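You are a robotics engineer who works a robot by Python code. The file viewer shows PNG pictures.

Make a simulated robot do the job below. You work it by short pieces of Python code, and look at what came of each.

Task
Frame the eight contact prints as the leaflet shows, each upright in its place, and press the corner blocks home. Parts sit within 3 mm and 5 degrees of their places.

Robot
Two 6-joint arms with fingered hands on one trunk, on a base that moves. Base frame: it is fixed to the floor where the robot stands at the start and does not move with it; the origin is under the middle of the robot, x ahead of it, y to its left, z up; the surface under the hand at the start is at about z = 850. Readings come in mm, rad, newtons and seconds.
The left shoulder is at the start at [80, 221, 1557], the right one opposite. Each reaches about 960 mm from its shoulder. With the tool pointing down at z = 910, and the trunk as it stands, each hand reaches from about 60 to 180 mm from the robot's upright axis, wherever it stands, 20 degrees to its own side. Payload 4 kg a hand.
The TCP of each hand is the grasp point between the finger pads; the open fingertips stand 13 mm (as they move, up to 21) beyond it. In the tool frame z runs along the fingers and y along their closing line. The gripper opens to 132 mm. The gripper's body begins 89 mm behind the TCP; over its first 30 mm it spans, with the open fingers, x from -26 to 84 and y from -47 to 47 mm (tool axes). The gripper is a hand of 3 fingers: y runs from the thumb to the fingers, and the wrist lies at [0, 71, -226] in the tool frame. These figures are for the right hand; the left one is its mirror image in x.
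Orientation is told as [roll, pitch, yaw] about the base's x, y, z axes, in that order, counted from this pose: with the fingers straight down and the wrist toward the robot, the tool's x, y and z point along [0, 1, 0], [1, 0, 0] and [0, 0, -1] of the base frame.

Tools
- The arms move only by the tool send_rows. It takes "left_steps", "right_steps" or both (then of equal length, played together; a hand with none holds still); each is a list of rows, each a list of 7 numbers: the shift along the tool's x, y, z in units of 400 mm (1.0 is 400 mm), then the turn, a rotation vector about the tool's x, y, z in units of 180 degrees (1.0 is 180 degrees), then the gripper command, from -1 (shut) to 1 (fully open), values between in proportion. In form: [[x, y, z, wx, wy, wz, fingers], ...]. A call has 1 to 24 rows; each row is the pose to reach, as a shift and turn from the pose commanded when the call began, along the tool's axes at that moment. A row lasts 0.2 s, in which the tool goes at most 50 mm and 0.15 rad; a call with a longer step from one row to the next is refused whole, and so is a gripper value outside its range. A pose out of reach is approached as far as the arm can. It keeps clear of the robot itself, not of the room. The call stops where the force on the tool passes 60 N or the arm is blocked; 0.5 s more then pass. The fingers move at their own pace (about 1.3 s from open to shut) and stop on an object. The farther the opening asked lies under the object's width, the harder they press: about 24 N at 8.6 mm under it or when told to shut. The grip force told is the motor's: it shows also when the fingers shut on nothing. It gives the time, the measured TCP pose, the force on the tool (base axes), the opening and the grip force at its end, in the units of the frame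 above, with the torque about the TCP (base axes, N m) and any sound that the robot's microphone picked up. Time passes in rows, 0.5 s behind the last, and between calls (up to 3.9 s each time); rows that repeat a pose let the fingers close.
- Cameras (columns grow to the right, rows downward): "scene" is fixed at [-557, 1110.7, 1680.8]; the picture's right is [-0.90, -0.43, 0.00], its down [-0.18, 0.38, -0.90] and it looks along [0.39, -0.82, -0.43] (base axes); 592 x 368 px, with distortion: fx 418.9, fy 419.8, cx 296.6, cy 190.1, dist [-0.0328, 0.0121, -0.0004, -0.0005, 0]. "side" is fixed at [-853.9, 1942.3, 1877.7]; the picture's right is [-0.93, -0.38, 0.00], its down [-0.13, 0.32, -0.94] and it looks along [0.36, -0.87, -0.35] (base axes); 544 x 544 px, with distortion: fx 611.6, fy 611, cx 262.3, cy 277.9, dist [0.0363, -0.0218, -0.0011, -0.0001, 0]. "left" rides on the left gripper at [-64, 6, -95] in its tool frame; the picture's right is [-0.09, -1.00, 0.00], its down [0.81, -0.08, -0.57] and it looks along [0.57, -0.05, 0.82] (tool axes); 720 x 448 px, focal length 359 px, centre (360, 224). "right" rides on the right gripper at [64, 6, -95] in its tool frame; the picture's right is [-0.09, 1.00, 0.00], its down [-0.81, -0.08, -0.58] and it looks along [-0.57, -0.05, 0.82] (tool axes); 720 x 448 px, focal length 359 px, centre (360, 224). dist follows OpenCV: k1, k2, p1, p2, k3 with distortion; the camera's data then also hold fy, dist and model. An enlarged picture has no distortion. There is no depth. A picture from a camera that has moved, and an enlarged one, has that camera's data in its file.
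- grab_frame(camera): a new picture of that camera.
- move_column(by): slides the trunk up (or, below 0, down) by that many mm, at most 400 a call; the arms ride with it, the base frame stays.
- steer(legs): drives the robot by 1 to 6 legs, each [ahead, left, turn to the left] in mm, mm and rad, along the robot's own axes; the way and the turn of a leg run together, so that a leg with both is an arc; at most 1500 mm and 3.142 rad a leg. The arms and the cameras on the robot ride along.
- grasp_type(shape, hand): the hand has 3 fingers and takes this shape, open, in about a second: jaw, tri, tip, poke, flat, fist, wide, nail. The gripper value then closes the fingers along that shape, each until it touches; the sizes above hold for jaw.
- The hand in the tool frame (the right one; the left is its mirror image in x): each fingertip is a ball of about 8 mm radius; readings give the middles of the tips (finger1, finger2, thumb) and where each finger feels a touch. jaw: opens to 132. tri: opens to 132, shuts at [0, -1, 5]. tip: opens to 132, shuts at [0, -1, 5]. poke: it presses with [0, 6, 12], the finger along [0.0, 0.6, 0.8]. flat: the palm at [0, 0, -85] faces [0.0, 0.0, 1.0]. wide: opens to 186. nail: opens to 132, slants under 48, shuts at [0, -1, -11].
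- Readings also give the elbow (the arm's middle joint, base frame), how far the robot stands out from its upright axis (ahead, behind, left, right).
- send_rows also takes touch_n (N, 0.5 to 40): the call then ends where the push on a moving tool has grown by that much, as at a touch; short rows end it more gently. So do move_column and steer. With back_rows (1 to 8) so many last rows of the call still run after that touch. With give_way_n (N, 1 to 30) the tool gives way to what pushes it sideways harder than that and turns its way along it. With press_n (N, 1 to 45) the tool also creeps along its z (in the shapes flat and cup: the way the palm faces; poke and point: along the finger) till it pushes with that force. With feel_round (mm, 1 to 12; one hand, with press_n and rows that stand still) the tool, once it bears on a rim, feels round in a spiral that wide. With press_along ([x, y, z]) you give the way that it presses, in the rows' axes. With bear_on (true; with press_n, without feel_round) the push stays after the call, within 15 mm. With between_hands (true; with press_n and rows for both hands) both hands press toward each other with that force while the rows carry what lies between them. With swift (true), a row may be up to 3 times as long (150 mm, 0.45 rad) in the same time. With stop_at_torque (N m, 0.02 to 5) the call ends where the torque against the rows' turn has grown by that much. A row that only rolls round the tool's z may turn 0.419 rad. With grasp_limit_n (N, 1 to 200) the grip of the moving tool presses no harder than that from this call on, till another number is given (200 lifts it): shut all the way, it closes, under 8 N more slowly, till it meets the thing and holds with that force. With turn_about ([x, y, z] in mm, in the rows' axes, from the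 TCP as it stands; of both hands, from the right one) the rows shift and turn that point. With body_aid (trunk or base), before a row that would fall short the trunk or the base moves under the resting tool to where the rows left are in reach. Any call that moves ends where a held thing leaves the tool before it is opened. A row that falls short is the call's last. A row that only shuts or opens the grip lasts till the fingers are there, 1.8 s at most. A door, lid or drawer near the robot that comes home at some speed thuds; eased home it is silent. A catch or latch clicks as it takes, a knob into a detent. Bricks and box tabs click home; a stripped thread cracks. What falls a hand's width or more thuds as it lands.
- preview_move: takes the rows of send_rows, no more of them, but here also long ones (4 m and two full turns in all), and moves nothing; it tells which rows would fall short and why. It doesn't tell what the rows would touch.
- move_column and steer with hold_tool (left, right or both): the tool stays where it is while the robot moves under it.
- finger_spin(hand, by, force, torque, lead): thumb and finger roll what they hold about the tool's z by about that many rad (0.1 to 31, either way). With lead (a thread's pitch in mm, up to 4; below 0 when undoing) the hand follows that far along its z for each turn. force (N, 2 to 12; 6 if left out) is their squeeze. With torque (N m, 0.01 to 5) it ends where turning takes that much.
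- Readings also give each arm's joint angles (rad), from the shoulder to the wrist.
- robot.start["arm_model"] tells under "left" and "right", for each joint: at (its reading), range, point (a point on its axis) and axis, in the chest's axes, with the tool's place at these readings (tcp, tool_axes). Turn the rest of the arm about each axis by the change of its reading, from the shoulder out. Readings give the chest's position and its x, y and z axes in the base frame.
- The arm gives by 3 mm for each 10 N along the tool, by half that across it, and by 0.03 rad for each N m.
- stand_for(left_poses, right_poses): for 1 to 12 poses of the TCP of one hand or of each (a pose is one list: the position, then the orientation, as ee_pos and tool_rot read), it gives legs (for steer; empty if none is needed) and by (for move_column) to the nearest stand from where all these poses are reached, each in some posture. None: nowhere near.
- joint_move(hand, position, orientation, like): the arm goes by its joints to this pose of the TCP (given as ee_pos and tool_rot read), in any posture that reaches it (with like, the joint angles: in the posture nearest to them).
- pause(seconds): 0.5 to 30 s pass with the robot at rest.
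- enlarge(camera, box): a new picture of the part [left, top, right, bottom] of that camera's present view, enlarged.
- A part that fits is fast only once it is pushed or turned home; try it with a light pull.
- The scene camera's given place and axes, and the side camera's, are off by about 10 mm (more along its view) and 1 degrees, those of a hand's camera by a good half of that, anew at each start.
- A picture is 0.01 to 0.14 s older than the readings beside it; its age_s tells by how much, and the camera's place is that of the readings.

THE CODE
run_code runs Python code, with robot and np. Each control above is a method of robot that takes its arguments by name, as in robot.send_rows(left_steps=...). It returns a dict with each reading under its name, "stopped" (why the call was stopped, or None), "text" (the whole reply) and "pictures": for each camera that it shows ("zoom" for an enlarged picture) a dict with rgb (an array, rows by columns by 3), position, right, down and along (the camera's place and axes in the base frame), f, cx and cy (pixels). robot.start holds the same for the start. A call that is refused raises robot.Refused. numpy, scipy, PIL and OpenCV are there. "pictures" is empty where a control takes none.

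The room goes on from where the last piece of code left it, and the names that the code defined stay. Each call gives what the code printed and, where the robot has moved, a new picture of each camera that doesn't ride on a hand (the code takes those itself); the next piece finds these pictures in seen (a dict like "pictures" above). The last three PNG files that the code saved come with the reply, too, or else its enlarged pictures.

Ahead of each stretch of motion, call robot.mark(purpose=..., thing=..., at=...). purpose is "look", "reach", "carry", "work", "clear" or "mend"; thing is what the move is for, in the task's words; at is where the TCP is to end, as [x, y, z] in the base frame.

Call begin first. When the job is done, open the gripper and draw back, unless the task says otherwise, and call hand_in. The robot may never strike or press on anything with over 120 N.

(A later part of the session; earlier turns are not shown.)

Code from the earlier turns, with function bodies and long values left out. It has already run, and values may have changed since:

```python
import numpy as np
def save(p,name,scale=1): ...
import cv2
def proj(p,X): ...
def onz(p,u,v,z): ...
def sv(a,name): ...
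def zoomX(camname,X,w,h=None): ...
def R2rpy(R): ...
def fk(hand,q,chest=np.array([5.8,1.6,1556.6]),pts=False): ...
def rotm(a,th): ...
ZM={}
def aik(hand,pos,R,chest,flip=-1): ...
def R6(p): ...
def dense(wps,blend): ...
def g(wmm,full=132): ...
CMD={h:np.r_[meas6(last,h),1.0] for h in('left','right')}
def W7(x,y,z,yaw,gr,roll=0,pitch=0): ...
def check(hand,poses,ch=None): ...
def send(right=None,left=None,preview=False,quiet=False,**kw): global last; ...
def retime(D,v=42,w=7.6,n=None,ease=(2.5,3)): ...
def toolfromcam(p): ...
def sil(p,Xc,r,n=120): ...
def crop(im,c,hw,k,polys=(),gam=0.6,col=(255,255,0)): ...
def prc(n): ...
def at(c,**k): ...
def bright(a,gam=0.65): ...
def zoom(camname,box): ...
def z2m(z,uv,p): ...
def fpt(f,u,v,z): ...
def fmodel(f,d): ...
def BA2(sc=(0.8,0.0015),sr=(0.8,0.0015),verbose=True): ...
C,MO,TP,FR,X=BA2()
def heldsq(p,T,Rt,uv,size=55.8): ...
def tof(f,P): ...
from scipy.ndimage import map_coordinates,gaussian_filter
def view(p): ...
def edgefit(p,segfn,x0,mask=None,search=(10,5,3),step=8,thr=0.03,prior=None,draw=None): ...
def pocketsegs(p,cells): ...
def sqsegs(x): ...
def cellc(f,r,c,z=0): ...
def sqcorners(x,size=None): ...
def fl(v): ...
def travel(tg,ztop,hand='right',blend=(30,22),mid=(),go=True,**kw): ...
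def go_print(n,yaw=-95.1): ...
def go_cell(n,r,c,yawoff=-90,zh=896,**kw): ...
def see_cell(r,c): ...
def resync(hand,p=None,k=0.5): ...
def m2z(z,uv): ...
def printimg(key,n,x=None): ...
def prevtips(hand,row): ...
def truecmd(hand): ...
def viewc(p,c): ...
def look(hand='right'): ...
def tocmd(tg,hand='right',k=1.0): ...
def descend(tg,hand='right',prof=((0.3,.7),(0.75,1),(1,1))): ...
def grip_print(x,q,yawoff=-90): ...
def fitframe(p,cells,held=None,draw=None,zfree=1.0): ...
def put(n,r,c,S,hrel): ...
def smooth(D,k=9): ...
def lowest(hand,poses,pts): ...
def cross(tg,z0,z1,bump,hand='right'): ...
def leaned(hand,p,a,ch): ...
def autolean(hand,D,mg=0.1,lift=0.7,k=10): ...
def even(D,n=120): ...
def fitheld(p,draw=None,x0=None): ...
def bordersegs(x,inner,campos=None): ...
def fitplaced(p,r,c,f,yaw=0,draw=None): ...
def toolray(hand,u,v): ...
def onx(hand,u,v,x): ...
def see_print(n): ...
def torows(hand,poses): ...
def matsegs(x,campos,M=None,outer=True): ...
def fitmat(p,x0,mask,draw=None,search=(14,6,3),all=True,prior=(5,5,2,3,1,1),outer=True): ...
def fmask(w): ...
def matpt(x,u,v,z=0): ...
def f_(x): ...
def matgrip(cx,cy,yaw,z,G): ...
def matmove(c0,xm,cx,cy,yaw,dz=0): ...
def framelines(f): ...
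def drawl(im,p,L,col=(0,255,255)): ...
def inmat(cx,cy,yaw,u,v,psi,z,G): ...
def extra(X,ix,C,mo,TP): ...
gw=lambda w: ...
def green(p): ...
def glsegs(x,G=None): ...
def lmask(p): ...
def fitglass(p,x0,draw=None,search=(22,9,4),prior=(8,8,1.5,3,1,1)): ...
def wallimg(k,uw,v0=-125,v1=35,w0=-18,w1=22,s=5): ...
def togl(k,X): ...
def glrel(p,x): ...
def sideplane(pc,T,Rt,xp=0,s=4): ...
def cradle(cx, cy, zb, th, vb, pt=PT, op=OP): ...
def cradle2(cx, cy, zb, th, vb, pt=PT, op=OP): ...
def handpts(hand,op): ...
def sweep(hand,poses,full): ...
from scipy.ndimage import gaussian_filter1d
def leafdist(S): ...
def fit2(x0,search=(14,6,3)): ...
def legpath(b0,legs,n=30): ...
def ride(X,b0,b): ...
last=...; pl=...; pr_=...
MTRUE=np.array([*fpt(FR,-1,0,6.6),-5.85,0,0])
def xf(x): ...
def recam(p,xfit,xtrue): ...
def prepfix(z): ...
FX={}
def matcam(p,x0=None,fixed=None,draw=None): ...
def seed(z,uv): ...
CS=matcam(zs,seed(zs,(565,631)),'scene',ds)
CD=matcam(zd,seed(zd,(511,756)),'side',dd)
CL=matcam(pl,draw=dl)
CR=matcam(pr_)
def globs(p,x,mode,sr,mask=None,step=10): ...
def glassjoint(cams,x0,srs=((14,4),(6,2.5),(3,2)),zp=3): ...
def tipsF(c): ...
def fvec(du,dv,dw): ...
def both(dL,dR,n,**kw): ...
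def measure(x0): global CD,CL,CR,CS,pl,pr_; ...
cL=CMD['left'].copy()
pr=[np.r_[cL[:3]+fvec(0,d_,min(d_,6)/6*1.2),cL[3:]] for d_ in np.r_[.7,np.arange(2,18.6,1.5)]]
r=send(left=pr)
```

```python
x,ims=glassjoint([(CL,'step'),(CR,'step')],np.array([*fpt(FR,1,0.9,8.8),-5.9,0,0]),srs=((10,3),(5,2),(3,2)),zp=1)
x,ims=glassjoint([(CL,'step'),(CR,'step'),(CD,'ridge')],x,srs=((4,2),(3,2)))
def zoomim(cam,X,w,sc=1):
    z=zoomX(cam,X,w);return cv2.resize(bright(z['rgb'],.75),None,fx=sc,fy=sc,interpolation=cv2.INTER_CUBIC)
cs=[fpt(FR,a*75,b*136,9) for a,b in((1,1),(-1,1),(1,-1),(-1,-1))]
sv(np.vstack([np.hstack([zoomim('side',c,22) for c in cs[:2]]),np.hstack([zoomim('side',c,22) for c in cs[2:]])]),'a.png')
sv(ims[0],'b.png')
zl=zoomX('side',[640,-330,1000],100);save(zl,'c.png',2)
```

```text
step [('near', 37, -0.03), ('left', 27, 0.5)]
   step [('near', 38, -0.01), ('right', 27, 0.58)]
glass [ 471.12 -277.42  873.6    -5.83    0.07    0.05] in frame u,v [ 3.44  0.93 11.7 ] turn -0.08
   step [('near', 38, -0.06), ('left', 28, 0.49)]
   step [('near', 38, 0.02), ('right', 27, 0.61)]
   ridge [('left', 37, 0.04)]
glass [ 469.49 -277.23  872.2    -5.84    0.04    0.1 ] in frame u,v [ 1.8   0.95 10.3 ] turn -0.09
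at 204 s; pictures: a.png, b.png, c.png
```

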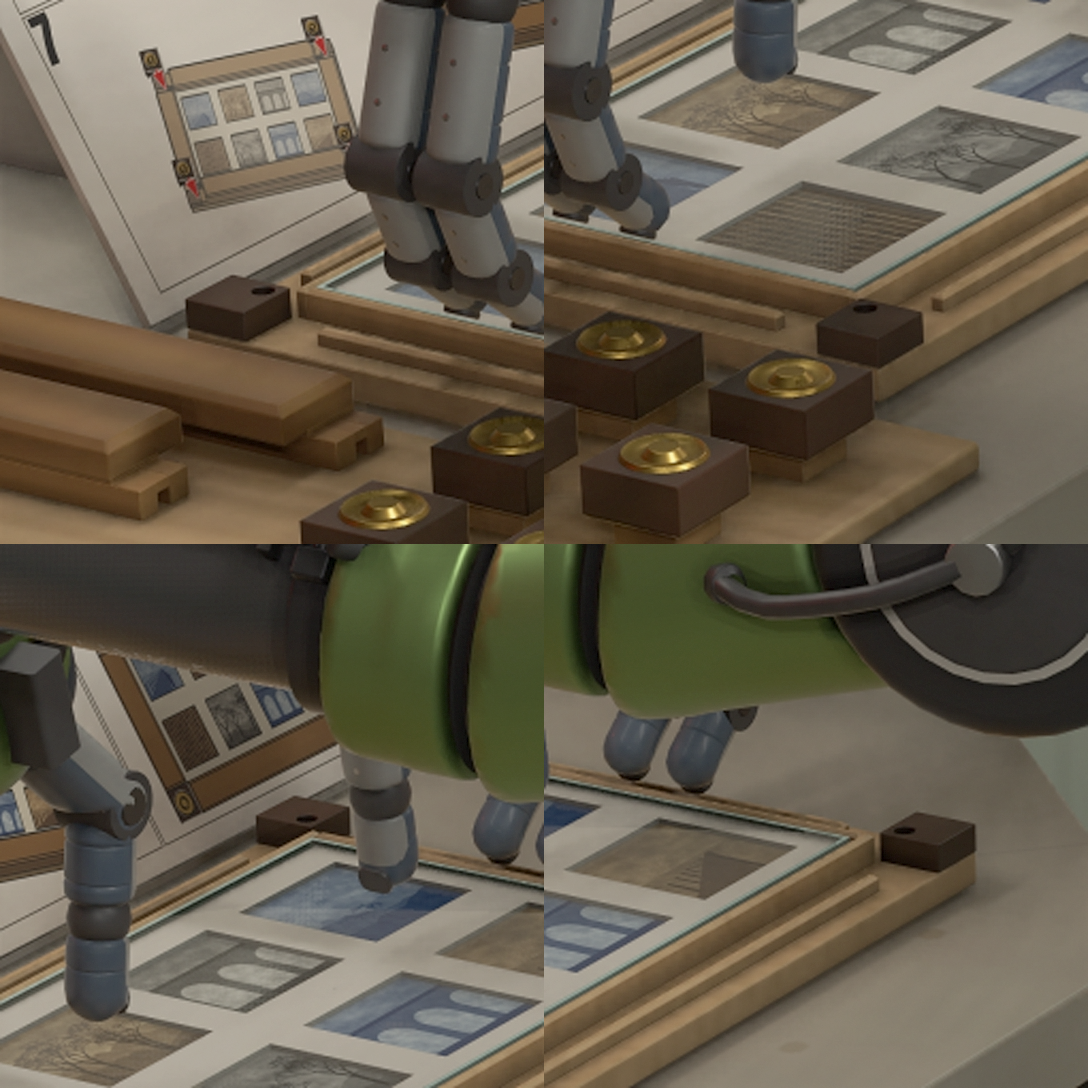

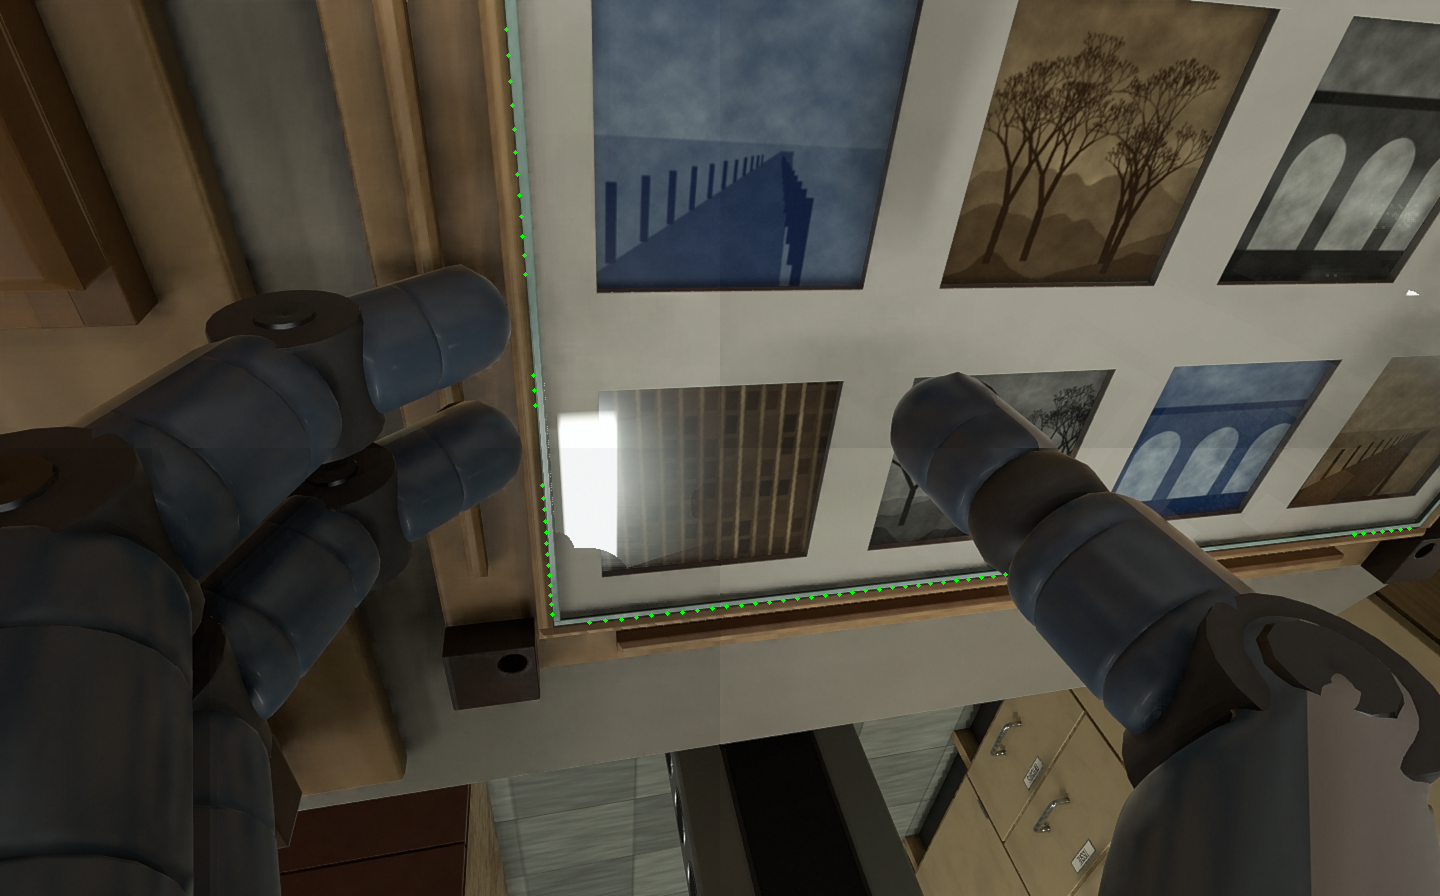

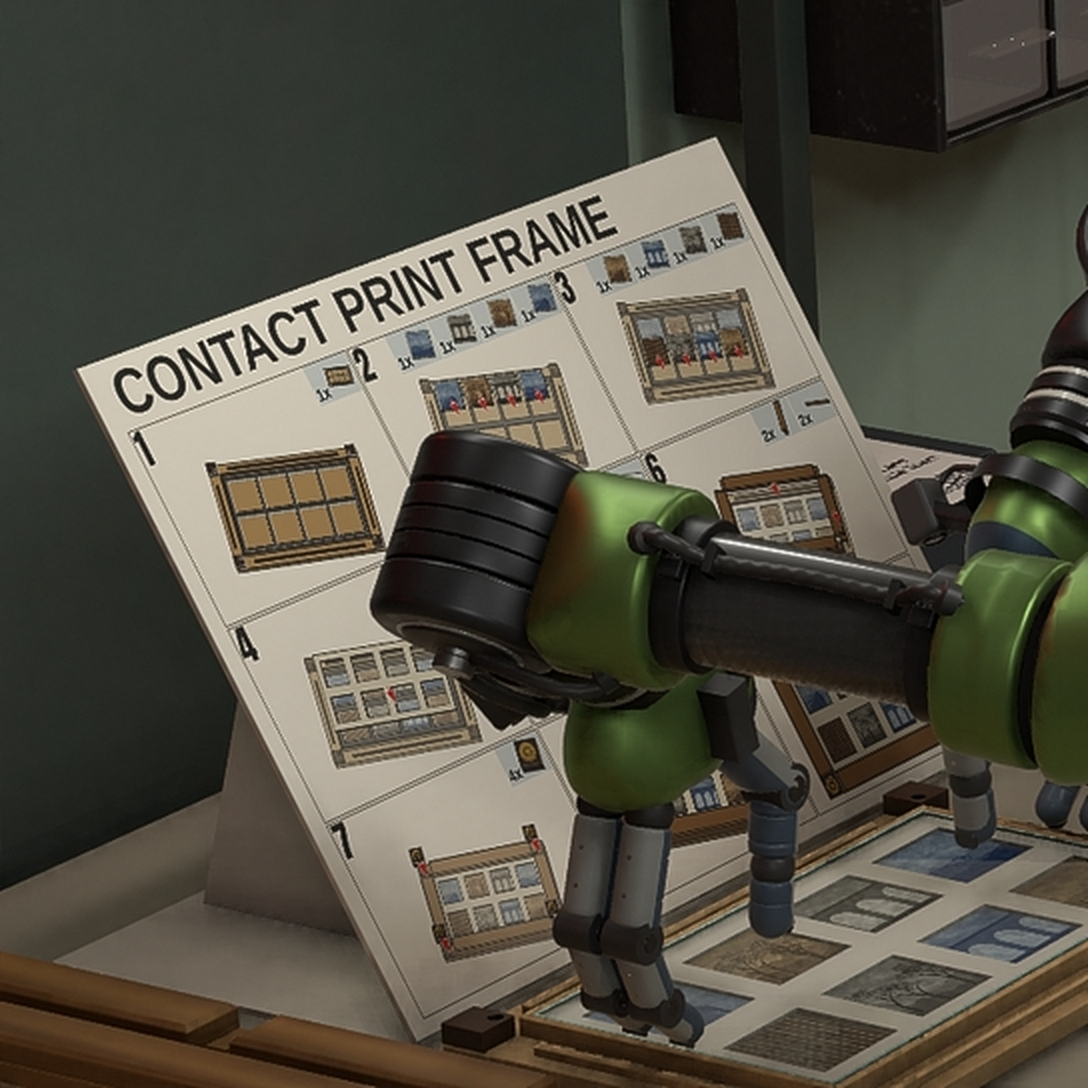

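```python
def orthoF(p,w,u0,u1,v0,v1,s=6,F=None):
    F=F or FR
    us=u1-(np.arange(int((u1-u0)*s))+.5)/s;vs=v1-(np.arange(int((v1-v0)*s))+.5)/s;Vv,Uu=np.meshgrid(vs,us)
    t=np.radians(F['th']);X=np.stack([F['x']+Uu*np.cos(t)-Vv*np.sin(t),F['y']+Uu*np.sin(t)+Vv*np.cos(t),np.full(Uu.shape,F['z']+w)],-1).reshape(-1,3)
    uv=proj(p,X).reshape(Uu.shape+(2,)).astype(np.float32)
    im=bright(cv2.remap(np.asarray(p['rgb']).astype(np.uint8),uv[...,0],uv[...,1],cv2.INTER_CUBIC),.6).copy()
    for u in np.arange(np.ceil(u0/5)*5,u1,5):
        r=int((u1-u)*s);cv2.line(im,(0,r),(12 if u%10==0 else 6,r),(255,255,0),1)
        if u%10==0:cv2.putText(im,str(int(u)),(14,r+4),0,.4,(255,255,0),1)
    for v in np.arange(np.ceil(v0/5)*5,v1,5):
        c=int((v1-v)*s);cv2.line(im,(c,0),(c,12 if v%10==0 else 6),(255,255,0),1)
        if v%10==0:cv2.putText(im,str(int(v)),(c-12,24),0,.4,(255,255,0),1)
    return im
sv(np.hstack([orthoF(CL,4,-110,60,110,225,6),orthoF(CR,4,-110,60,-180,-100,6)]),'a.png')
print(np.round(tof(FR,CL['position']),1),np.round(tof(FR,CR['position']),1))
def profile(p,w,along,rng,fix):
    a=np.log(np.asarray(p['rgb']).astype(float).mean(2)+5);out=[]
    for t in rng:
        X=[fpt(FR,*( (f,t) if along=='v' else (t,f)),w) for f in fix];uv=proj(p,X);out.append(map_coordinates(a,uv.T[::-1],order=1).mean())
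    return np.array(out)
import itertools
def edges(p,w,along,lo,hi,fix,thr=.03):
    t=np.arange(lo,hi,.1);pf=gaussian_filter1d(profile(p,w,along,t,fix),1.5);gr=np.gradient(pf)*3
    return [(round(t[i],1),round(gr[i],2)) for i in range(1,len(t)-1) if abs(gr[i])>thr and abs(gr[i])>=abs(gr[i-1]) and abs(gr[i])>abs(gr[i+1])]
for w in(0,4):
    print('left',w,edges(CL,w,'v',132,165,np.arange(20,45,2.)));print('right',w,edges(CR,w,'v',-165,-132,np.arange(20,45,2.)))
    print('near',w,edges(CL,w,'u',-112,-70,np.arange(50,100,2.)))
zr=zoomX('side',[540,-40,870],40);zq=zoomX('scene',[540,-40,870],44)
sv(cv2.resize(bright(zr['rgb']),None,fx=2,fy=2,interpolation=cv2.INTER_CUBIC),'b.png');sv(cv2.resize(bright(zq['rgb']),None,fx=2,fy=2,interpolation=cv2.INTER_CUBIC),'c.png')
```

```text
[ 61.3 132.5 125. ] [  64.8 -134.5  117.7]
left 0 [(np.float64(133.2), np.float64(-0.05)), (np.float64(133.6), np.float64(-0.06)), (np.float64(134.1), np.float64(0.13)), (np.float64(135.5), np.float64(-0.54)), (np.float64(136.0), np.float64(0.13)), (np.float64(136.9), np.float64(0.13)), (np.float64(138.2), np.float64(-0.12)), (np.float64(139.2), np.float64(-0.16)), (np.float64(147.0), np.float64(-0.05)), (np.float64(147.8), np.float64(-0.06)), (np.float64(148.8), np.float64(-0.15)), (np.float64(149.4), np.float64(0.34)), (np.float64(150.8), np.float64(0.15)), (np.float64(152.6), np.float64(-0.09)), (np.float64(153.4), np.float64(-0.12)), (np.float64(154.1), np.float64(0.05)), (np.float64(159.5), np.float64(0.03)), (np.float64(160.3), np.float64(-0.19))]
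right 0 [(np.float64(-163.2), np.float64(-0.04)), (np.float64(-162.2), np.float64(-0.05)), (np.float64(-161.2), np.float64(-0.06)), (np.float64(-160.5), np.float64(0.29)), (np.float64(-155.2), np.float64(-0.06)), (np.float64(-154.0), np.float64(-0.07)), (np.float64(-153.3), np.float64(0.31)), (np.float64(-152.6), np.float64(0.06)), (np.float64(-150.6), np.float64(-0.19)), (np.float64(-149.2), np.float64(-0.26)), (np.float64(-148.7), np.float64(0.14)), (np.float64(-147.0), np.float64(0.03)), (np.float64(-141.4), np.float64(-0.04)), (np.float64(-139.8), np.float64(-0.08)), (np.float64(-139.1), np.float64(0.44)), (np.float64(-137.9), np.float64(0.08)), (np.float64(-136.6), np.float64(-0.08)), (np.float64(-135.2), np.float64(-0.95)), (np.float64(-134.6), np.float64(1.0)), (np.float64(-133.8), np.float64(-0.03)), (np.float64(-133.2), np.float64(0.25))]
near 0 [(np.float64(-95.2), np.float64(-0.17)), (np.float64(-92.4), np.float64(-0.28)), (np.float64(-88.5), np.float64(-0.13)), (np.float64(-87.7), np.float64(0.65)), (np.float64(-86.4), np.float64(-0.13)), (np.float64(-83.8), np.float64(-0.22)), (np.float64(-83.0), np.float64(0.52)), (np.float64(-81.2), np.float64(-0.68)), (np.float64(-80.5), np.float64(0.38)), (np.float64(-78.3), np.float64(0.17))]
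left 4 [(np.float64(133.0), np.float64(-0.04)), (np.float64(133.5), np.float64(-0.05)), (np.float64(134.0), np.float64(0.11)), (np.float64(135.4), np.float64(-0.52)), (np.float64(135.9), np.float64(0.14)), (np.float64(136.7), np.float64(0.13)), (np.float64(138.0), np.float64(-0.12)), (np.float64(139.0), np.float64(-0.17)), (np.float64(145.7), np.float64(-0.03)), (np.float64(146.6), np.float64(-0.05)), (np.float64(147.4), np.float64(-0.06)), (np.float64(148.3), np.float64(-0.16)), (np.float64(148.9), np.float64(0.35)), (np.float64(150.2), np.float64(0.15)), (np.float64(152.0), np.float64(-0.09)), (np.float64(152.7), np.float64(-0.12)), (np.float64(153.4), np.float64(0.05)), (np.float64(159.4), np.float64(-0.19))]
right 4 [(np.float64(-162.2), np.float64(-0.04)), (np.float64(-161.3), np.float64(-0.05)), (np.float64(-160.3), np.float64(-0.06)), (np.float64(-159.7), np.float64(0.28)), (np.float64(-154.5), np.float64(-0.06)), (np.float64(-153.3), np.float64(-0.07)), (np.float64(-152.7), np.float64(0.32)), (np.float64(-152.0), np.float64(0.05)), (np.float64(-150.0), np.float64(-0.19)), (np.float64(-148.7), np.float64(-0.24)), (np.float64(-148.2), np.float64(0.14)), (np.float64(-147.5), np.float64(0.03)), (np.float64(-146.5), np.float64(0.03)), (np.float64(-141.1), np.float64(-0.03)), (np.float64(-139.6), np.float64(-0.08)), (np.float64(-138.9), np.float64(0.43)), (np.float64(-137.9), np.float64(0.08)), (np.float64(-136.5), np.float64(-0.08)), (np.float64(-135.2), np.float64(-0.95)), (np.float64(-134.6), np.float64(1.0)), (np.float64(-133.3), np.float64(0.25))]
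near 4 [(np.float64(-90.2), np.float64(-0.17)), (np.float64(-87.4), np.float64(-0.28)), (np.float64(-83.8), np.float64(-0.13)), (np.float64(-83.0), np.float64(0.66)), (np.float64(-81.7), np.float64(-0.13)), (np.float64(-79.1), np.float64(-0.22)), (np.float64(-78.4), np.float64(0.53)), (np.float64(-76.7), np.float64(-0.69)), (np.float64(-76.0), np.float64(0.38)), (np.float64(-73.8), np.float64(0.18))]
at 204 s; pictures: a.png, b.png, c.png
```

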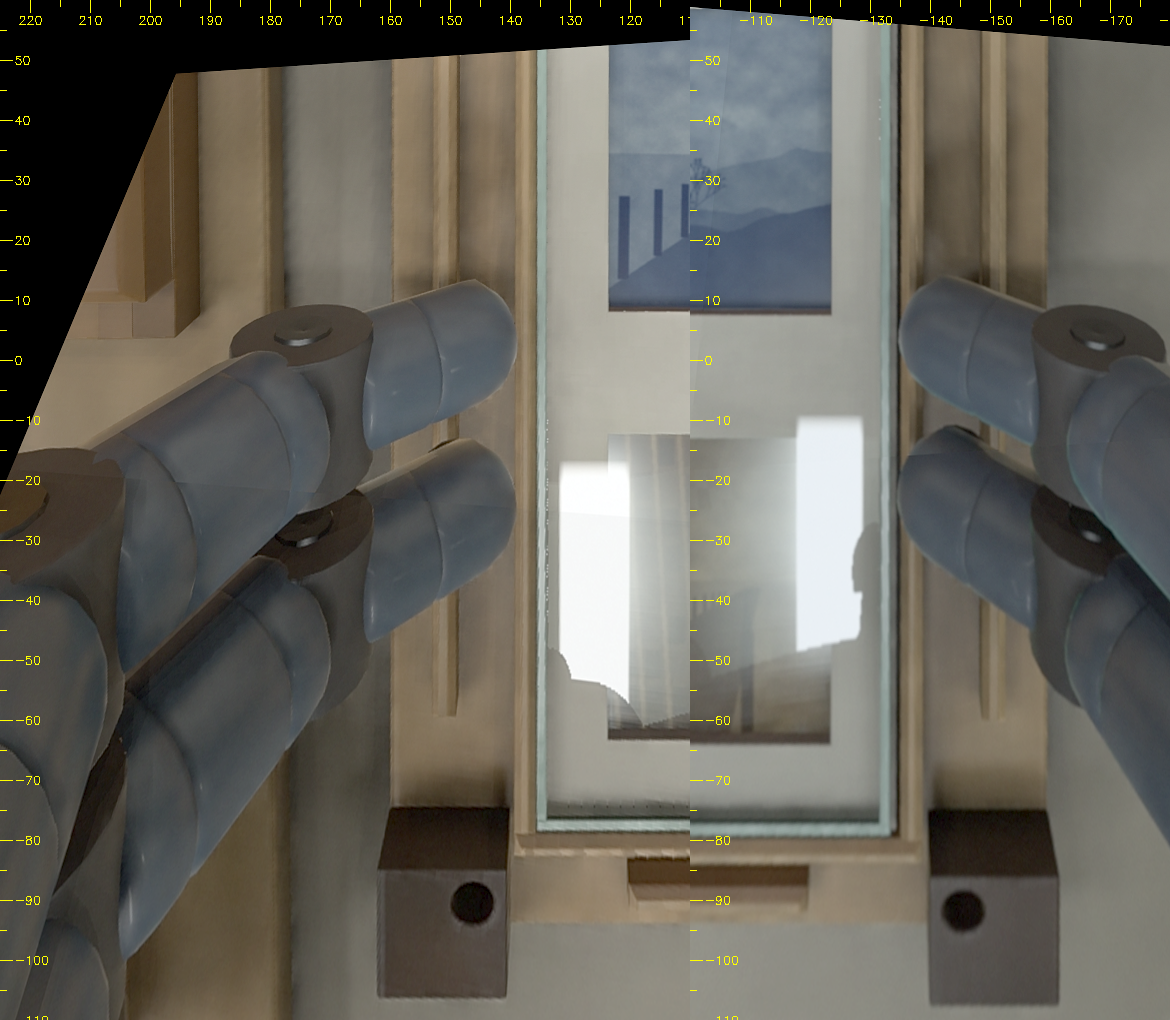

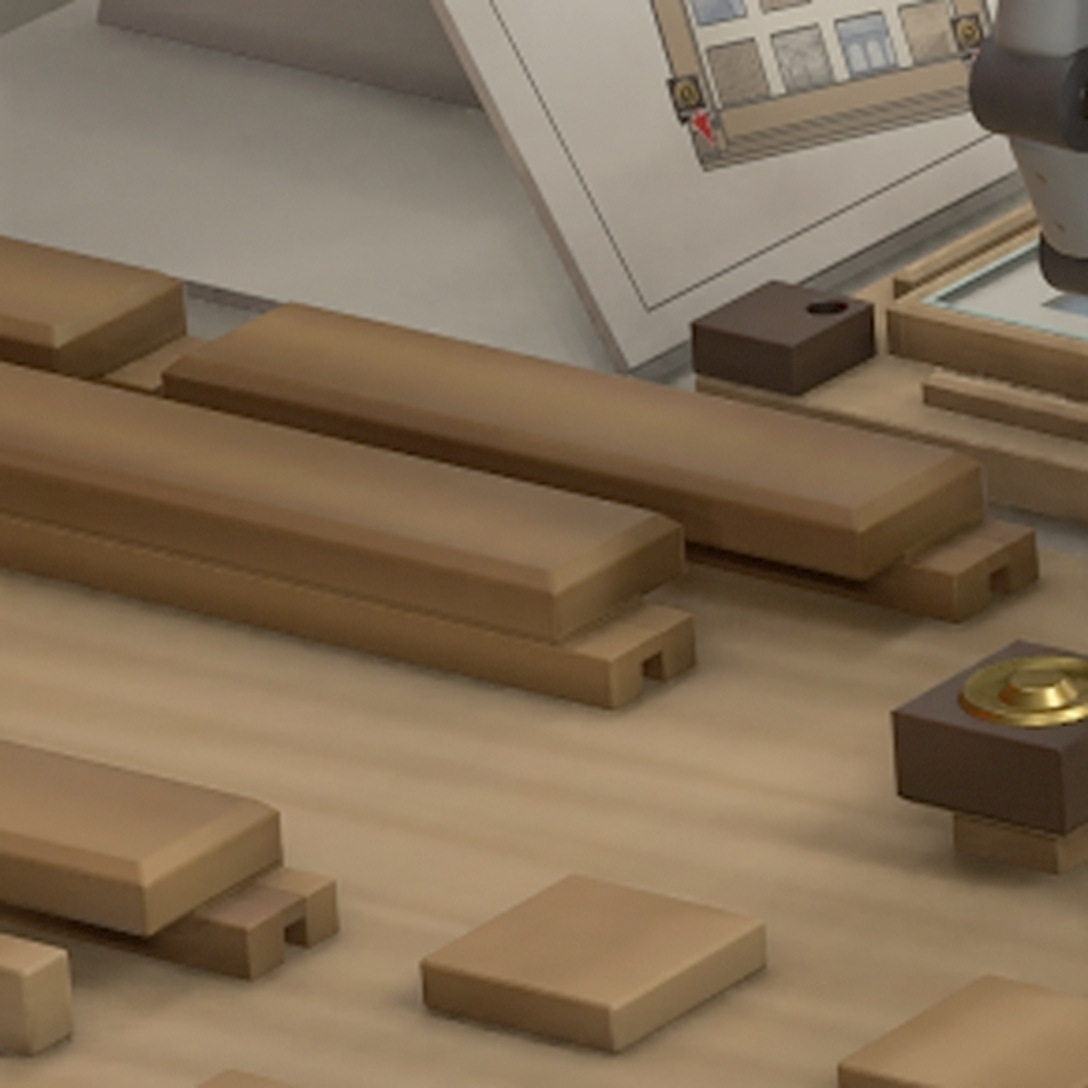

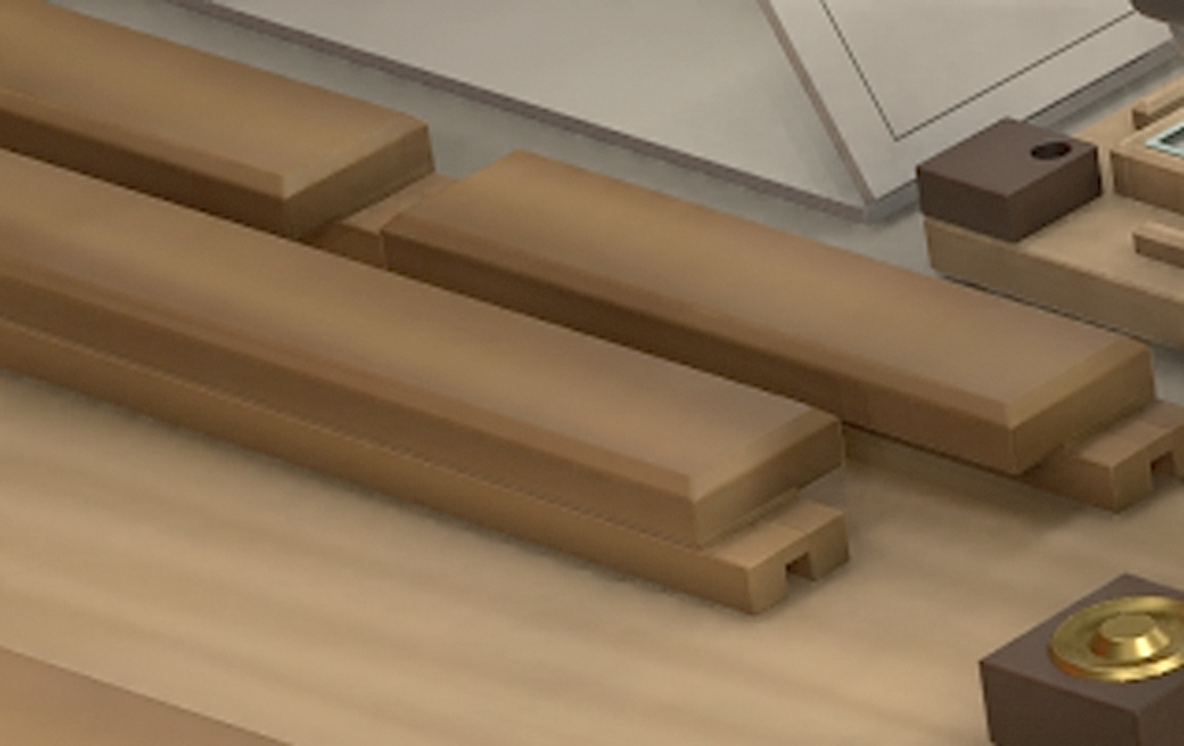

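```python
def PW(u,v,w,yaw,pitch=0):X=fpt(FR,u,v,w);return W7(*X,yaw,0,0,pitch)
jobs={'A pick':W7(675,29,878,-95,0),'near':PW(-84,0,21,-185.75,5),'B pick':W7(660,-42,878,-95,0),'far':PW(84,0,22,-185.75),
 'sh1 -95':W7(570,-75,878,-95,0),'left 85':PW(0,145,21,84.25,5),'sh2 85':W7(722,-88,878,85,0),'right 85':PW(0,-145,21,84.25,-5),
 'blkFL85':W7(436,0,882,85,0),'blkNL85':W7(382,5,882,85,0),'blkNL-95':W7(382,5,882,-95,0),
 'pNL85':PW(-85,146,30,84.25),'pFL85':PW(85,146,30,84.25),'pNR85':PW(-85,-146,30,84.25),'pFR85':PW(85,-146,30,84.25)}
def mg2(p,ch):
    o=[aik('right',p[:3]+[0,0,dz],R6(p),ch) for dz in(0,45)];m=min(a[1] for a in o)
    return m if any(a[0] is None for a in o) else min(m,o[0][0][3]-.35)
print(' '*18,' '.join(f'{k[:8]:>8}' for k in jobs))
for bx,by in((4,98),(4,70),(-30,98),(4,130)):
    for cz in(1340,1380,1420,1460,1500):
        print(f'{bx:4} {by:4} {cz:6}  ',' '.join(f'{mg2(p,np.array([bx+7,by+1,cz])):8.2f}' for p in jobs.values()))
```

```text
A pick     near   B pick      far  sh1 -95  left 85   sh2 85 right 85  blkFL85  blkNL85 blkNL-95    pNL85    pFL85    pNR85    pFR85
   4   98   1340       0.30     0.12     0.20     0.09     0.05    -0.17     0.14     0.19    -0.39    -0.47     0.08    -0.27    -0.11     0.21     0.26
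   4   98   1380       0.38     0.20     0.27     0.11     0.13    -0.10     0.23     0.28    -0.32    -0.39     0.18    -0.19    -0.04     0.31     0.34
   4   98   1420       0.46     0.29     0.35     0.13     0.21    -0.03    -0.23     0.38    -0.24    -0.31     0.28    -0.11     0.04     0.41     0.42
   4   98   1460       0.46     0.38     0.44     0.15     0.29     0.04    -0.42     0.47    -0.16    -0.22     0.38    -0.02     0.12     0.51     0.51
   4   98   1500       0.21     0.43     0.42     0.17     0.38     0.12    -0.62     0.57    -0.07    -0.13     0.47     0.07     0.20     0.60     0.60
   4   70   1340       0.34     0.08     0.23     0.03     0.09    -0.21     0.13     0.15    -0.43    -0.50     0.13    -0.32    -0.14     0.17     0.22
   4   70   1380       0.42     0.17     0.31     0.05     0.16    -0.15     0.17     0.24    -0.35    -0.43     0.23    -0.24    -0.07     0.27     0.30
   4   70   1420       0.50     0.24     0.39     0.07     0.24    -0.08    -0.28     0.34    -0.27    -0.34     0.33    -0.16     0.00     0.37     0.38
   4   70   1460       0.43     0.28     0.47     0.08     0.33    -0.00    -0.46     0.43    -0.19    -0.26     0.43    -0.07     0.08     0.47     0.47
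   4   70   1500       0.14     0.33     0.41     0.10     0.42     0.08    -0.66     0.53    -0.10    -0.16     0.53     0.02     0.17     0.57     0.56
 -30   98   1340       0.36     0.18     0.25     0.07     0.09    -0.14    -0.24     0.20    -0.35    -0.42     0.08    -0.25    -0.07     0.20     0.29
 -30   98   1380       0.44     0.23     0.33     0.09     0.16    -0.08    -0.38     0.29    -0.28    -0.35     0.17    -0.17    -0.00     0.29     0.36
 -30   98   1420       0.36     0.27     0.41     0.11     0.24    -0.01    -0.53     0.38    -0.20    -0.27     0.27    -0.09     0.08     0.39     0.45
 -30   98   1460       0.06     0.31     0.34     0.13     0.33     0.07    -0.71     0.48    -0.12    -0.18     0.36    -0.00     0.16     0.49     0.53
 -30   98   1500      -0.37     0.35    -0.20     0.15     0.41     0.15    -0.90     0.57    -0.03    -0.10     0.45     0.08     0.24     0.58     0.63
   4  130   1340       0.26     0.17     0.16     0.14     0.01    -0.12     0.16     0.23    -0.36    -0.42     0.02    -0.21    -0.07     0.25     0.31
   4  130   1380       0.34     0.24     0.24     0.17     0.09    -0.05     0.24     0.32    -0.28    -0.35     0.12    -0.13     0.00     0.35     0.39
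   4  130   1420       0.42     0.33     0.32     0.19     0.17     0.02    -0.04     0.42    -0.20    -0.26     0.22    -0.04     0.08     0.45     0.47
   4  130   1460       0.49     0.43     0.41     0.22     0.25     0.10    -0.38     0.51    -0.12    -0.17     0.32     0.04     0.16     0.54     0.56
   4  130   1500       0.25     0.53     0.42     0.25     0.34     0.17    -0.58     0.61    -0.03    -0.08     0.41     0.13     0.24     0.64     0.65
at 204 s; pictures: none, as the robot has not moved
```

```python
jobs={'sh2 85':W7(722,-92,878,85,0),'right 85':PW(0,-145,21,84.25,-5),'sh1 85':W7(570,-80,878,85,0),'left -95':PW(0,145,21,-95.75,-5),
 'A pick':W7(675,29,878,-95,0),'near':PW(-84,0,21,-185.75,5),'B pick':W7(660,-42,878,-95,0),'far':PW(84,0,22,-185.75),
 'bFL-185':W7(436,0,882,-185,0),'bNL-185':W7(382,5,882,-185,0),'bNR-185':W7(377,-50,882,-185,0),
 'pNL':PW(-85,146,30,-185.75),'pFL':PW(85,146,30,-185.75),'pNR':PW(-85,-146,30,-185.75),'pFR':PW(85,-146,30,-185.75)}
def mg2(p,ch,h='left'):
    o=[aik(h,p[:3]+[0,0,dz],R6(p),ch) for dz in(0,35)];m=min(a[1] for a in o)
    return m if any(a[0] is None for a in o) else min(m,o[0][0][3]-.35)
print(' '*18,' '.join(f'{k[:8]:>8}' for k in jobs))
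for bx,by in((-10,-110),(-10,-150),(-10,-200),(-10,-250)):
    for cz in(1340,1380,1420,1460,1500):
        print(f'{bx:4} {by:4} {cz:6}  ',' '.join(f'{mg2(p,np.array([bx+7,by+1,cz])):8.2f}' for p in jobs.values()))
```

```text
sh2 85 right 85   sh1 85 left -95   A pick     near   B pick      far  bFL-185  bNL-185  bNR-185      pNL      pFL      pNR      pFR
 -10 -110   1340       0.20     0.60     0.18    -0.28     0.13     0.42     0.07     0.47     0.06     0.10     0.20     0.34     0.22     0.42     0.32
 -10 -110   1380      -0.24     0.59     0.26    -0.20     0.21     0.51     0.15     0.52     0.08     0.13     0.28     0.39     0.25     0.50     0.09
 -10 -110   1420      -0.40     0.45     0.34    -0.11     0.30     0.60     0.24     0.56     0.11     0.16     0.33     0.43     0.28     0.59    -0.31
 -10 -110   1460      -0.58     0.22     0.42    -0.02     0.17     0.69     0.02     0.62     0.13     0.19     0.37     0.48     0.32     0.68    -0.48
 -10 -110   1500      -0.78    -0.29     0.51     0.07    -0.32     0.78    -0.38     0.47     0.15     0.22     0.42     0.53     0.35     0.51    -0.67
 -10 -150   1340       0.29     0.52     0.12    -0.26     0.15     0.42     0.08     0.41    -0.04    -0.01     0.15     0.27     0.16     0.38     0.60
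 -10 -150   1380       0.02     0.61     0.20    -0.18     0.23     0.51     0.16     0.45    -0.02     0.00     0.18     0.31     0.18     0.46     0.48
 -10 -150   1420      -0.34     0.67     0.28    -0.10     0.32     0.61     0.25     0.49    -0.01     0.02     0.22     0.35     0.21     0.55     0.31
 -10 -150   1460      -0.52     0.52     0.37    -0.01     0.29     0.71     0.25     0.54    -0.00     0.03     0.25     0.39     0.23     0.64    -0.20
 -10 -150   1500      -0.72     0.30     0.46     0.09    -0.25     0.80    -0.27     0.60     0.01     0.05     0.28     0.44     0.27     0.73    -0.40
 -10 -200   1340       0.33     0.43     0.06    -0.23     0.19     0.43     0.11     0.33    -0.11    -0.10     0.01     0.16     0.07     0.34     0.57
 -10 -200   1380       0.14     0.52     0.13    -0.15     0.27     0.50     0.19     0.36    -0.11    -0.10     0.02     0.20     0.09     0.43     0.61
 -10 -200   1420      -0.29     0.61     0.21    -0.07     0.36     0.59     0.27     0.40    -0.10    -0.10     0.04     0.23     0.11     0.52     0.63
 -10 -200   1460      -0.48     0.71     0.30     0.02     0.36     0.67     0.37     0.44    -0.10    -0.09     0.06     0.26     0.13     0.61     0.47
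 -10 -200   1500      -0.67     0.59     0.39     0.12    -0.02     0.74     0.07     0.49    -0.10    -0.09     0.08     0.30     0.15     0.71     0.23
 -10 -250   1340       0.27     0.35    -0.00    -0.19     0.24     0.32     0.15     0.25     0.02     0.06    -0.12     0.04    -0.02     0.32     0.48
 -10 -250   1380       0.17     0.44     0.07    -0.11     0.32     0.40     0.22     0.28     0.04     0.08    -0.12     0.06    -0.01     0.42     0.52
 -10 -250   1420      -0.28     0.53     0.15    -0.02     0.40     0.48     0.31     0.31     0.06     0.11    -0.12     0.08    -0.00     0.51     0.57
 -10 -250   1460      -0.46     0.63     0.23     0.07     0.39     0.58     0.40     0.35     0.08     0.13    -0.11     0.10     0.01     0.61     0.62
 -10 -250   1500      -0.66     0.73     0.32     0.16     0.07     0.65     0.22     0.39     0.10     0.16    -0.11     0.12     0.03     0.70     0.55
at 204 s; pictures: none, as the robot has not moved
```

```python
jobs={'A pick':W7(675,29,878,-95,0),'near':PW(-84,0,21,-185.75,-5),'B pick':W7(660,-42,878,-95,0),'far':PW(84,0,22,-185.75),
 'sh1 -95':W7(570,-80,878,-95,0),'left 85':PW(0,145,21,84.25,5),'sh2 85':W7(722,-88,878,85,0),'right 85':PW(0,-145,21,84.25,-5),
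 'bFL':W7(436,0,882,85,0),'bNL':W7(382,5,882,85,0),'bNR':W7(377,-50,882,85,0),
 'pNL':PW(-85,146,30,84.25),'pFL':PW(85,146,30,84.25),'pNR':PW(-85,-146,30,84.25),'pFR':PW(85,-146,30,84.25)}
print(' '*18,' '.join(f'{k[:8]:>8}' for k in jobs))
for bx,by in((-10,-70),(-10,-110),(-10,-150),(-10,-190)):
    for cz in(1340,1360,1400,1440,1470):
        print(f'{bx:4} {by:4} {cz:6}  ',' '.join(f'{mg2(p,np.array([bx+7,by+1,cz])):8.2f}' for p in jobs.values()))
# trolley front edge from the hand pictures
for c,uvs in((CL,[(290,812),(700,757),(1060,692)]),(CR,[(360,708),(650,760),(945,810)])):
    print([np.round(onz(c,*uv,850)).tolist() for uv in uvs])
print(last['stands out'])
zb=prepfix(zoom('side',[220,380,384,544]));save(zb,'a.png',2)
```

```text
A pick     near   B pick      far  sh1 -95  left 85   sh2 85 right 85      bFL      bNL      bNR      pNL      pFL      pNR      pFR
 -10  -70   1340       0.11     0.33     0.07     0.54    -0.13     0.28     0.04     0.46     0.05     0.04     0.13     0.20     0.29     0.47    -0.31
 -10  -70   1360       0.15     0.38     0.11     0.56    -0.09     0.32    -0.24     0.39     0.09     0.09     0.18     0.25     0.33     0.49    -0.38
 -10  -70   1400       0.24     0.47     0.20     0.61    -0.02     0.40    -0.39     0.20     0.18     0.18     0.27     0.34     0.41     0.53    -0.52
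 -10  -70   1440       0.17     0.57    -0.22     0.54     0.07     0.48    -0.56    -0.27     0.27     0.27     0.37     0.44     0.49     0.58    -0.68
 -10  -70   1470      -0.26     0.64    -0.36     0.40     0.15     0.54    -0.70    -0.41     0.33     0.34     0.44     0.51     0.56     0.54    -0.81
 -10 -110   1340       0.13     0.31     0.07     0.47    -0.12     0.22     0.21     0.60    -0.02    -0.03     0.07     0.14     0.23     0.47     0.28
 -10 -110   1360       0.17     0.36     0.11     0.49    -0.08     0.26     0.08     0.63     0.03     0.02     0.11     0.19     0.27     0.50     0.19
 -10 -110   1400       0.25     0.46     0.20     0.54    -0.01     0.34    -0.31     0.52     0.11     0.11     0.21     0.29     0.35     0.54    -0.25
 -10 -110   1440       0.32     0.55     0.23     0.59     0.08     0.42    -0.48     0.35     0.20     0.20     0.30     0.38     0.43     0.59    -0.42
 -10 -110   1470       0.06     0.63    -0.23     0.61     0.15     0.48    -0.62     0.14     0.26     0.26     0.37     0.45     0.50     0.63    -0.55
 -10 -150   1340       0.15     0.30     0.08     0.41    -0.10     0.16     0.30     0.52    -0.08    -0.10    -0.00     0.09     0.17     0.49     0.55
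 -10 -150   1360       0.19     0.35     0.12     0.43    -0.06     0.20     0.20     0.56    -0.04    -0.06     0.04     0.13     0.21     0.51     0.49
 -10 -150   1400       0.27     0.45     0.20     0.47     0.01     0.27    -0.25     0.66     0.04     0.03     0.14     0.22     0.29     0.55     0.34
 -10 -150   1440       0.37     0.55     0.30     0.51     0.09     0.35    -0.42     0.60     0.13     0.12     0.23     0.32     0.37     0.60     0.05
 -10 -150   1470       0.21     0.63     0.17     0.55     0.16     0.41    -0.56     0.47     0.19     0.18     0.30     0.39     0.44     0.64    -0.31
 -10 -190   1340       0.18     0.29     0.10     0.34    -0.07     0.10     0.33     0.44    -0.14    -0.18    -0.08     0.02     0.12     0.43     0.55
 -10 -190   1360       0.22     0.35     0.14     0.36    -0.04     0.13     0.26     0.49    -0.10    -0.14    -0.03     0.07     0.15     0.48     0.59
 -10 -190   1400       0.30     0.45     0.22     0.40     0.04     0.21    -0.21     0.58    -0.02    -0.05     0.06     0.16     0.23     0.57     0.57
 -10 -190   1440       0.39     0.56     0.31     0.44     0.12     0.29    -0.39     0.68     0.06     0.04     0.15     0.25     0.31     0.63     0.41
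 -10 -190   1470       0.29     0.59     0.31     0.47     0.19     0.35    -0.53     0.67     0.13     0.10     0.22     0.32     0.38     0.67     0.23
[[323.0, -44.0, 850.0], [303.0, -171.0, 850.0], [293.0, -316.0, 850.0]]
[[309.0, -197.0, 850.0], [294.0, -316.0, 850.0], [284.0, -416.0, 850.0]]
[826.0, 290.0, 386.0, 301.0]
at 204 s; pictures: a.png
```

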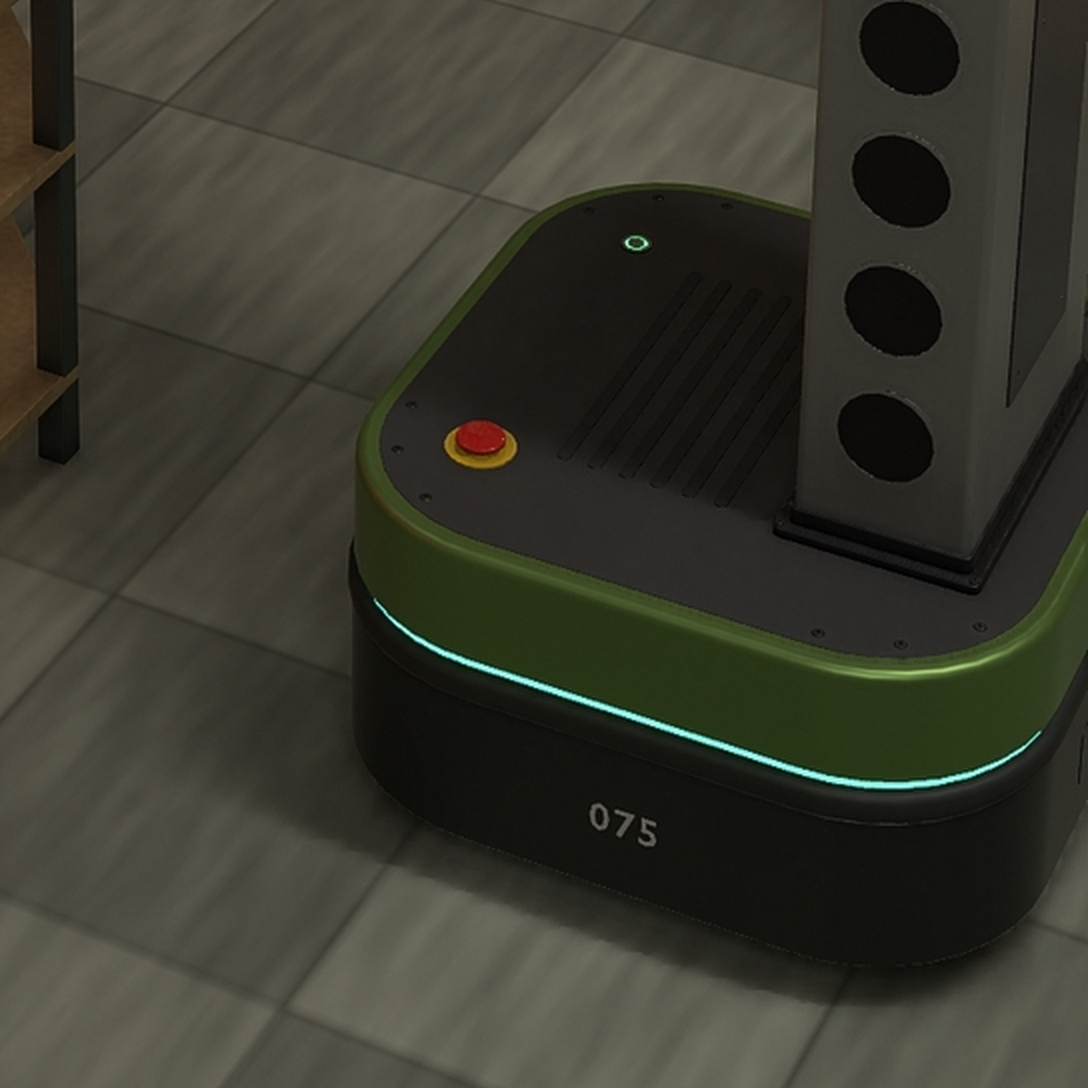

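```python
def CH(hand,ch=None,hd=None):
    ch=np.array(last['chest position']) if ch is None else np.array(ch,float);hd=last['robot x, y, heading'][2] if hd is None else hd
    P1=ZM[hand]['P'][1];return ch+rotm(np.array([0,0,1.]),hd)@P1-P1
_check0=globals().get('_check0',check)
def check(hand,poses,ch=None,hd=None):return _check0(hand,poses,CH(hand,ch,hd))
def jpath(hand,start,end,n=60,bump=None,ch=None):
    ch=CH(hand,ch)
    qa,_=aik(hand,start[:3],R6(start),ch);qb,_=aik(hand,end[:3],R6(end),ch);out=[];prev=start[5]
    for t in np.linspace(0,1,n):
        q=qa+(qb-qa)*t
        if bump is not None:q=q+np.array(bump)*4*t*(1-t)
        p,R=fk(hand,q,ch);a=np.degrees(R2rpy(R));a[2]+=360*np.round((prev-a[2])/360);prev=a[2]
        out.append(np.r_[p,a,start[6]+(end[6]-start[6])*t])
    out=np.array(out);t=np.linspace(0,1,n)[:,None]
    return out+(start-out[0])*(1-t)+(end-out[-1])*t
zb=recam(zb,FX['side'],MTRUE);bb=np.array(last['robot x, y, heading'])
for nm,uv,z in(('leg',(60,462),0),('base front',(353,740),15),('base left',(620,890),15),('base back',(1040,900),15)):
    X=onz(zb,uv[0]/2,uv[1]/2,z);print(nm,np.round(X),np.round(ride(X,bb,np.zeros(3))))
B2=np.array([-22,-125,-0.087]);chN=np.array(last['chest position'])+[0,0,115]
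def back(p):q=p.copy();q[:3]=ride(p[:3],B2,bb);q[5]+=np.degrees(bb[2]-B2[2]);return q
hA=back(W7(675,29,965,-95,gw(46)));print(np.round(hA,1))
sL=at(CMD['left'],z=CMD['left'][2]+115);sR=at(CMD['right'],z=CMD['right'][2]+115)
D=jpath('left',sL,hA,70,[0,0,0,0,0,-.27,0],chN);prL=retime(D,v=55,w=13,ease=(3,3),n=20)
S=sweep('left',prL,186);print(len(prL),'zmin',np.round(S[...,2].min(1)),'leaflet',np.round(leafdist(S).min(1)));print(check('left',prL,chN))
X=ride(np.array([330,-420,1070.]),np.zeros(3),bb);pk=W7(*X,-150,g(58))
DR=dense([sR,at(sR,x=330,y=-540,z=1045,yaw=-112,pitch=7),pk],[150]);prR=retime(DR,v=48,w=9,n=len(prL),ease=(2.5,4));print(len(prR),check('right',prR,chN))
SR=sweep('right',prR,132);print('apart',[int(np.linalg.norm(a[:,None]-b[None],axis=-1).min()) for a,b in zip(S,SR)]);print(np.round(prL[:,:6]).astype(int).tolist())
```

```text
leg [ 297. -393.    0.] [570. -28.   0.]
base front [ -29. -171.   15.] [227. 166.  15.]
base left [-241. -104.   15.] [ 10. 215.  15.]
base back [-494. -200.   15.] [-234.   98.   15.]
[ 427.2 -160.2  965.     0.     0.   -94.7   -0.5]
20 zmin [990. 986. 980. 975. 970. 962. 955. 950. 945. 942. 939. 936. 935. 935. 935. 938. 942. 947. 951. 952.] leaflet [149. 148. 141. 134. 128. 124. 122. 121. 123. 125. 125. 128. 132. 138. 146. 155. 164. 172. 177. 179.]
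0.24/0.71 0.21/0.72 0.17/0.74 0.12/0.76 0.08/0.78 0.04/0.81 0.01/0.83 -0.02/0.86 -0.03/0.88 -0.04/0.91 -0.04/0.93 -0.03/0.95 -0.01/0.97 0.01/1.0 0.04/1.02 0.08/1.04 0.13/1.06 0.17/1.08 0.2/1.09 0.21/1.09
20 0.5/0.86 0.46/1.0 0.4/1.18 0.35/1.33 0.31/1.47 0.27/1.59 0.23/1.7 0.19/1.8 0.16/1.9 0.12/1.98 0.09/2.06 0.06/2.14 0.03/2.2 -0.01/2.26 -0.04/2.31 -0.08/2.35 -0.11/2.37 -0.13/2.38 -0.15/2.39 -0.15/2.39
apart [126, 144, 175, 209, 231, 254, 279, 297, 318, 342, 369, 398, 424, 455, 489, 526, 557, 579, 591, 595]
[[479, -168, 1012, -1, 12, 82], [479, -165, 1007, -3, 10, 77], [479, -161, 1000, -6, 6, 69], [479, -158, 992, -9, 1, 60], [480, -157, 986, -11, -4, 50], [481, -158, 981, -12, -8, 40], [481, -161, 977, -12, -12, 30], [480, -164, 974, -11, -16, 19], [478, -169, 971, -10, -18, 8], [475, -174, 968, -8, -20, -3], [470, -179, 966, -5, -21, -15], [465, -183, 963, -3, -21, -26], [459, -186, 961, -1, -20, -38], [452, -187, 960, 1, -18, -49], [446, -185, 959, 3, -15, -60], [439, -181, 959, 3, -12, -70], [434, -174, 960, 3, -7, -80], [430, -167, 962, 2, -3, -88], [428, -162, 964, 0, -1, -93], [427, -160, 965, 0, 0, -95]]
at 204 s; pictures: none, as the robot has not moved
```

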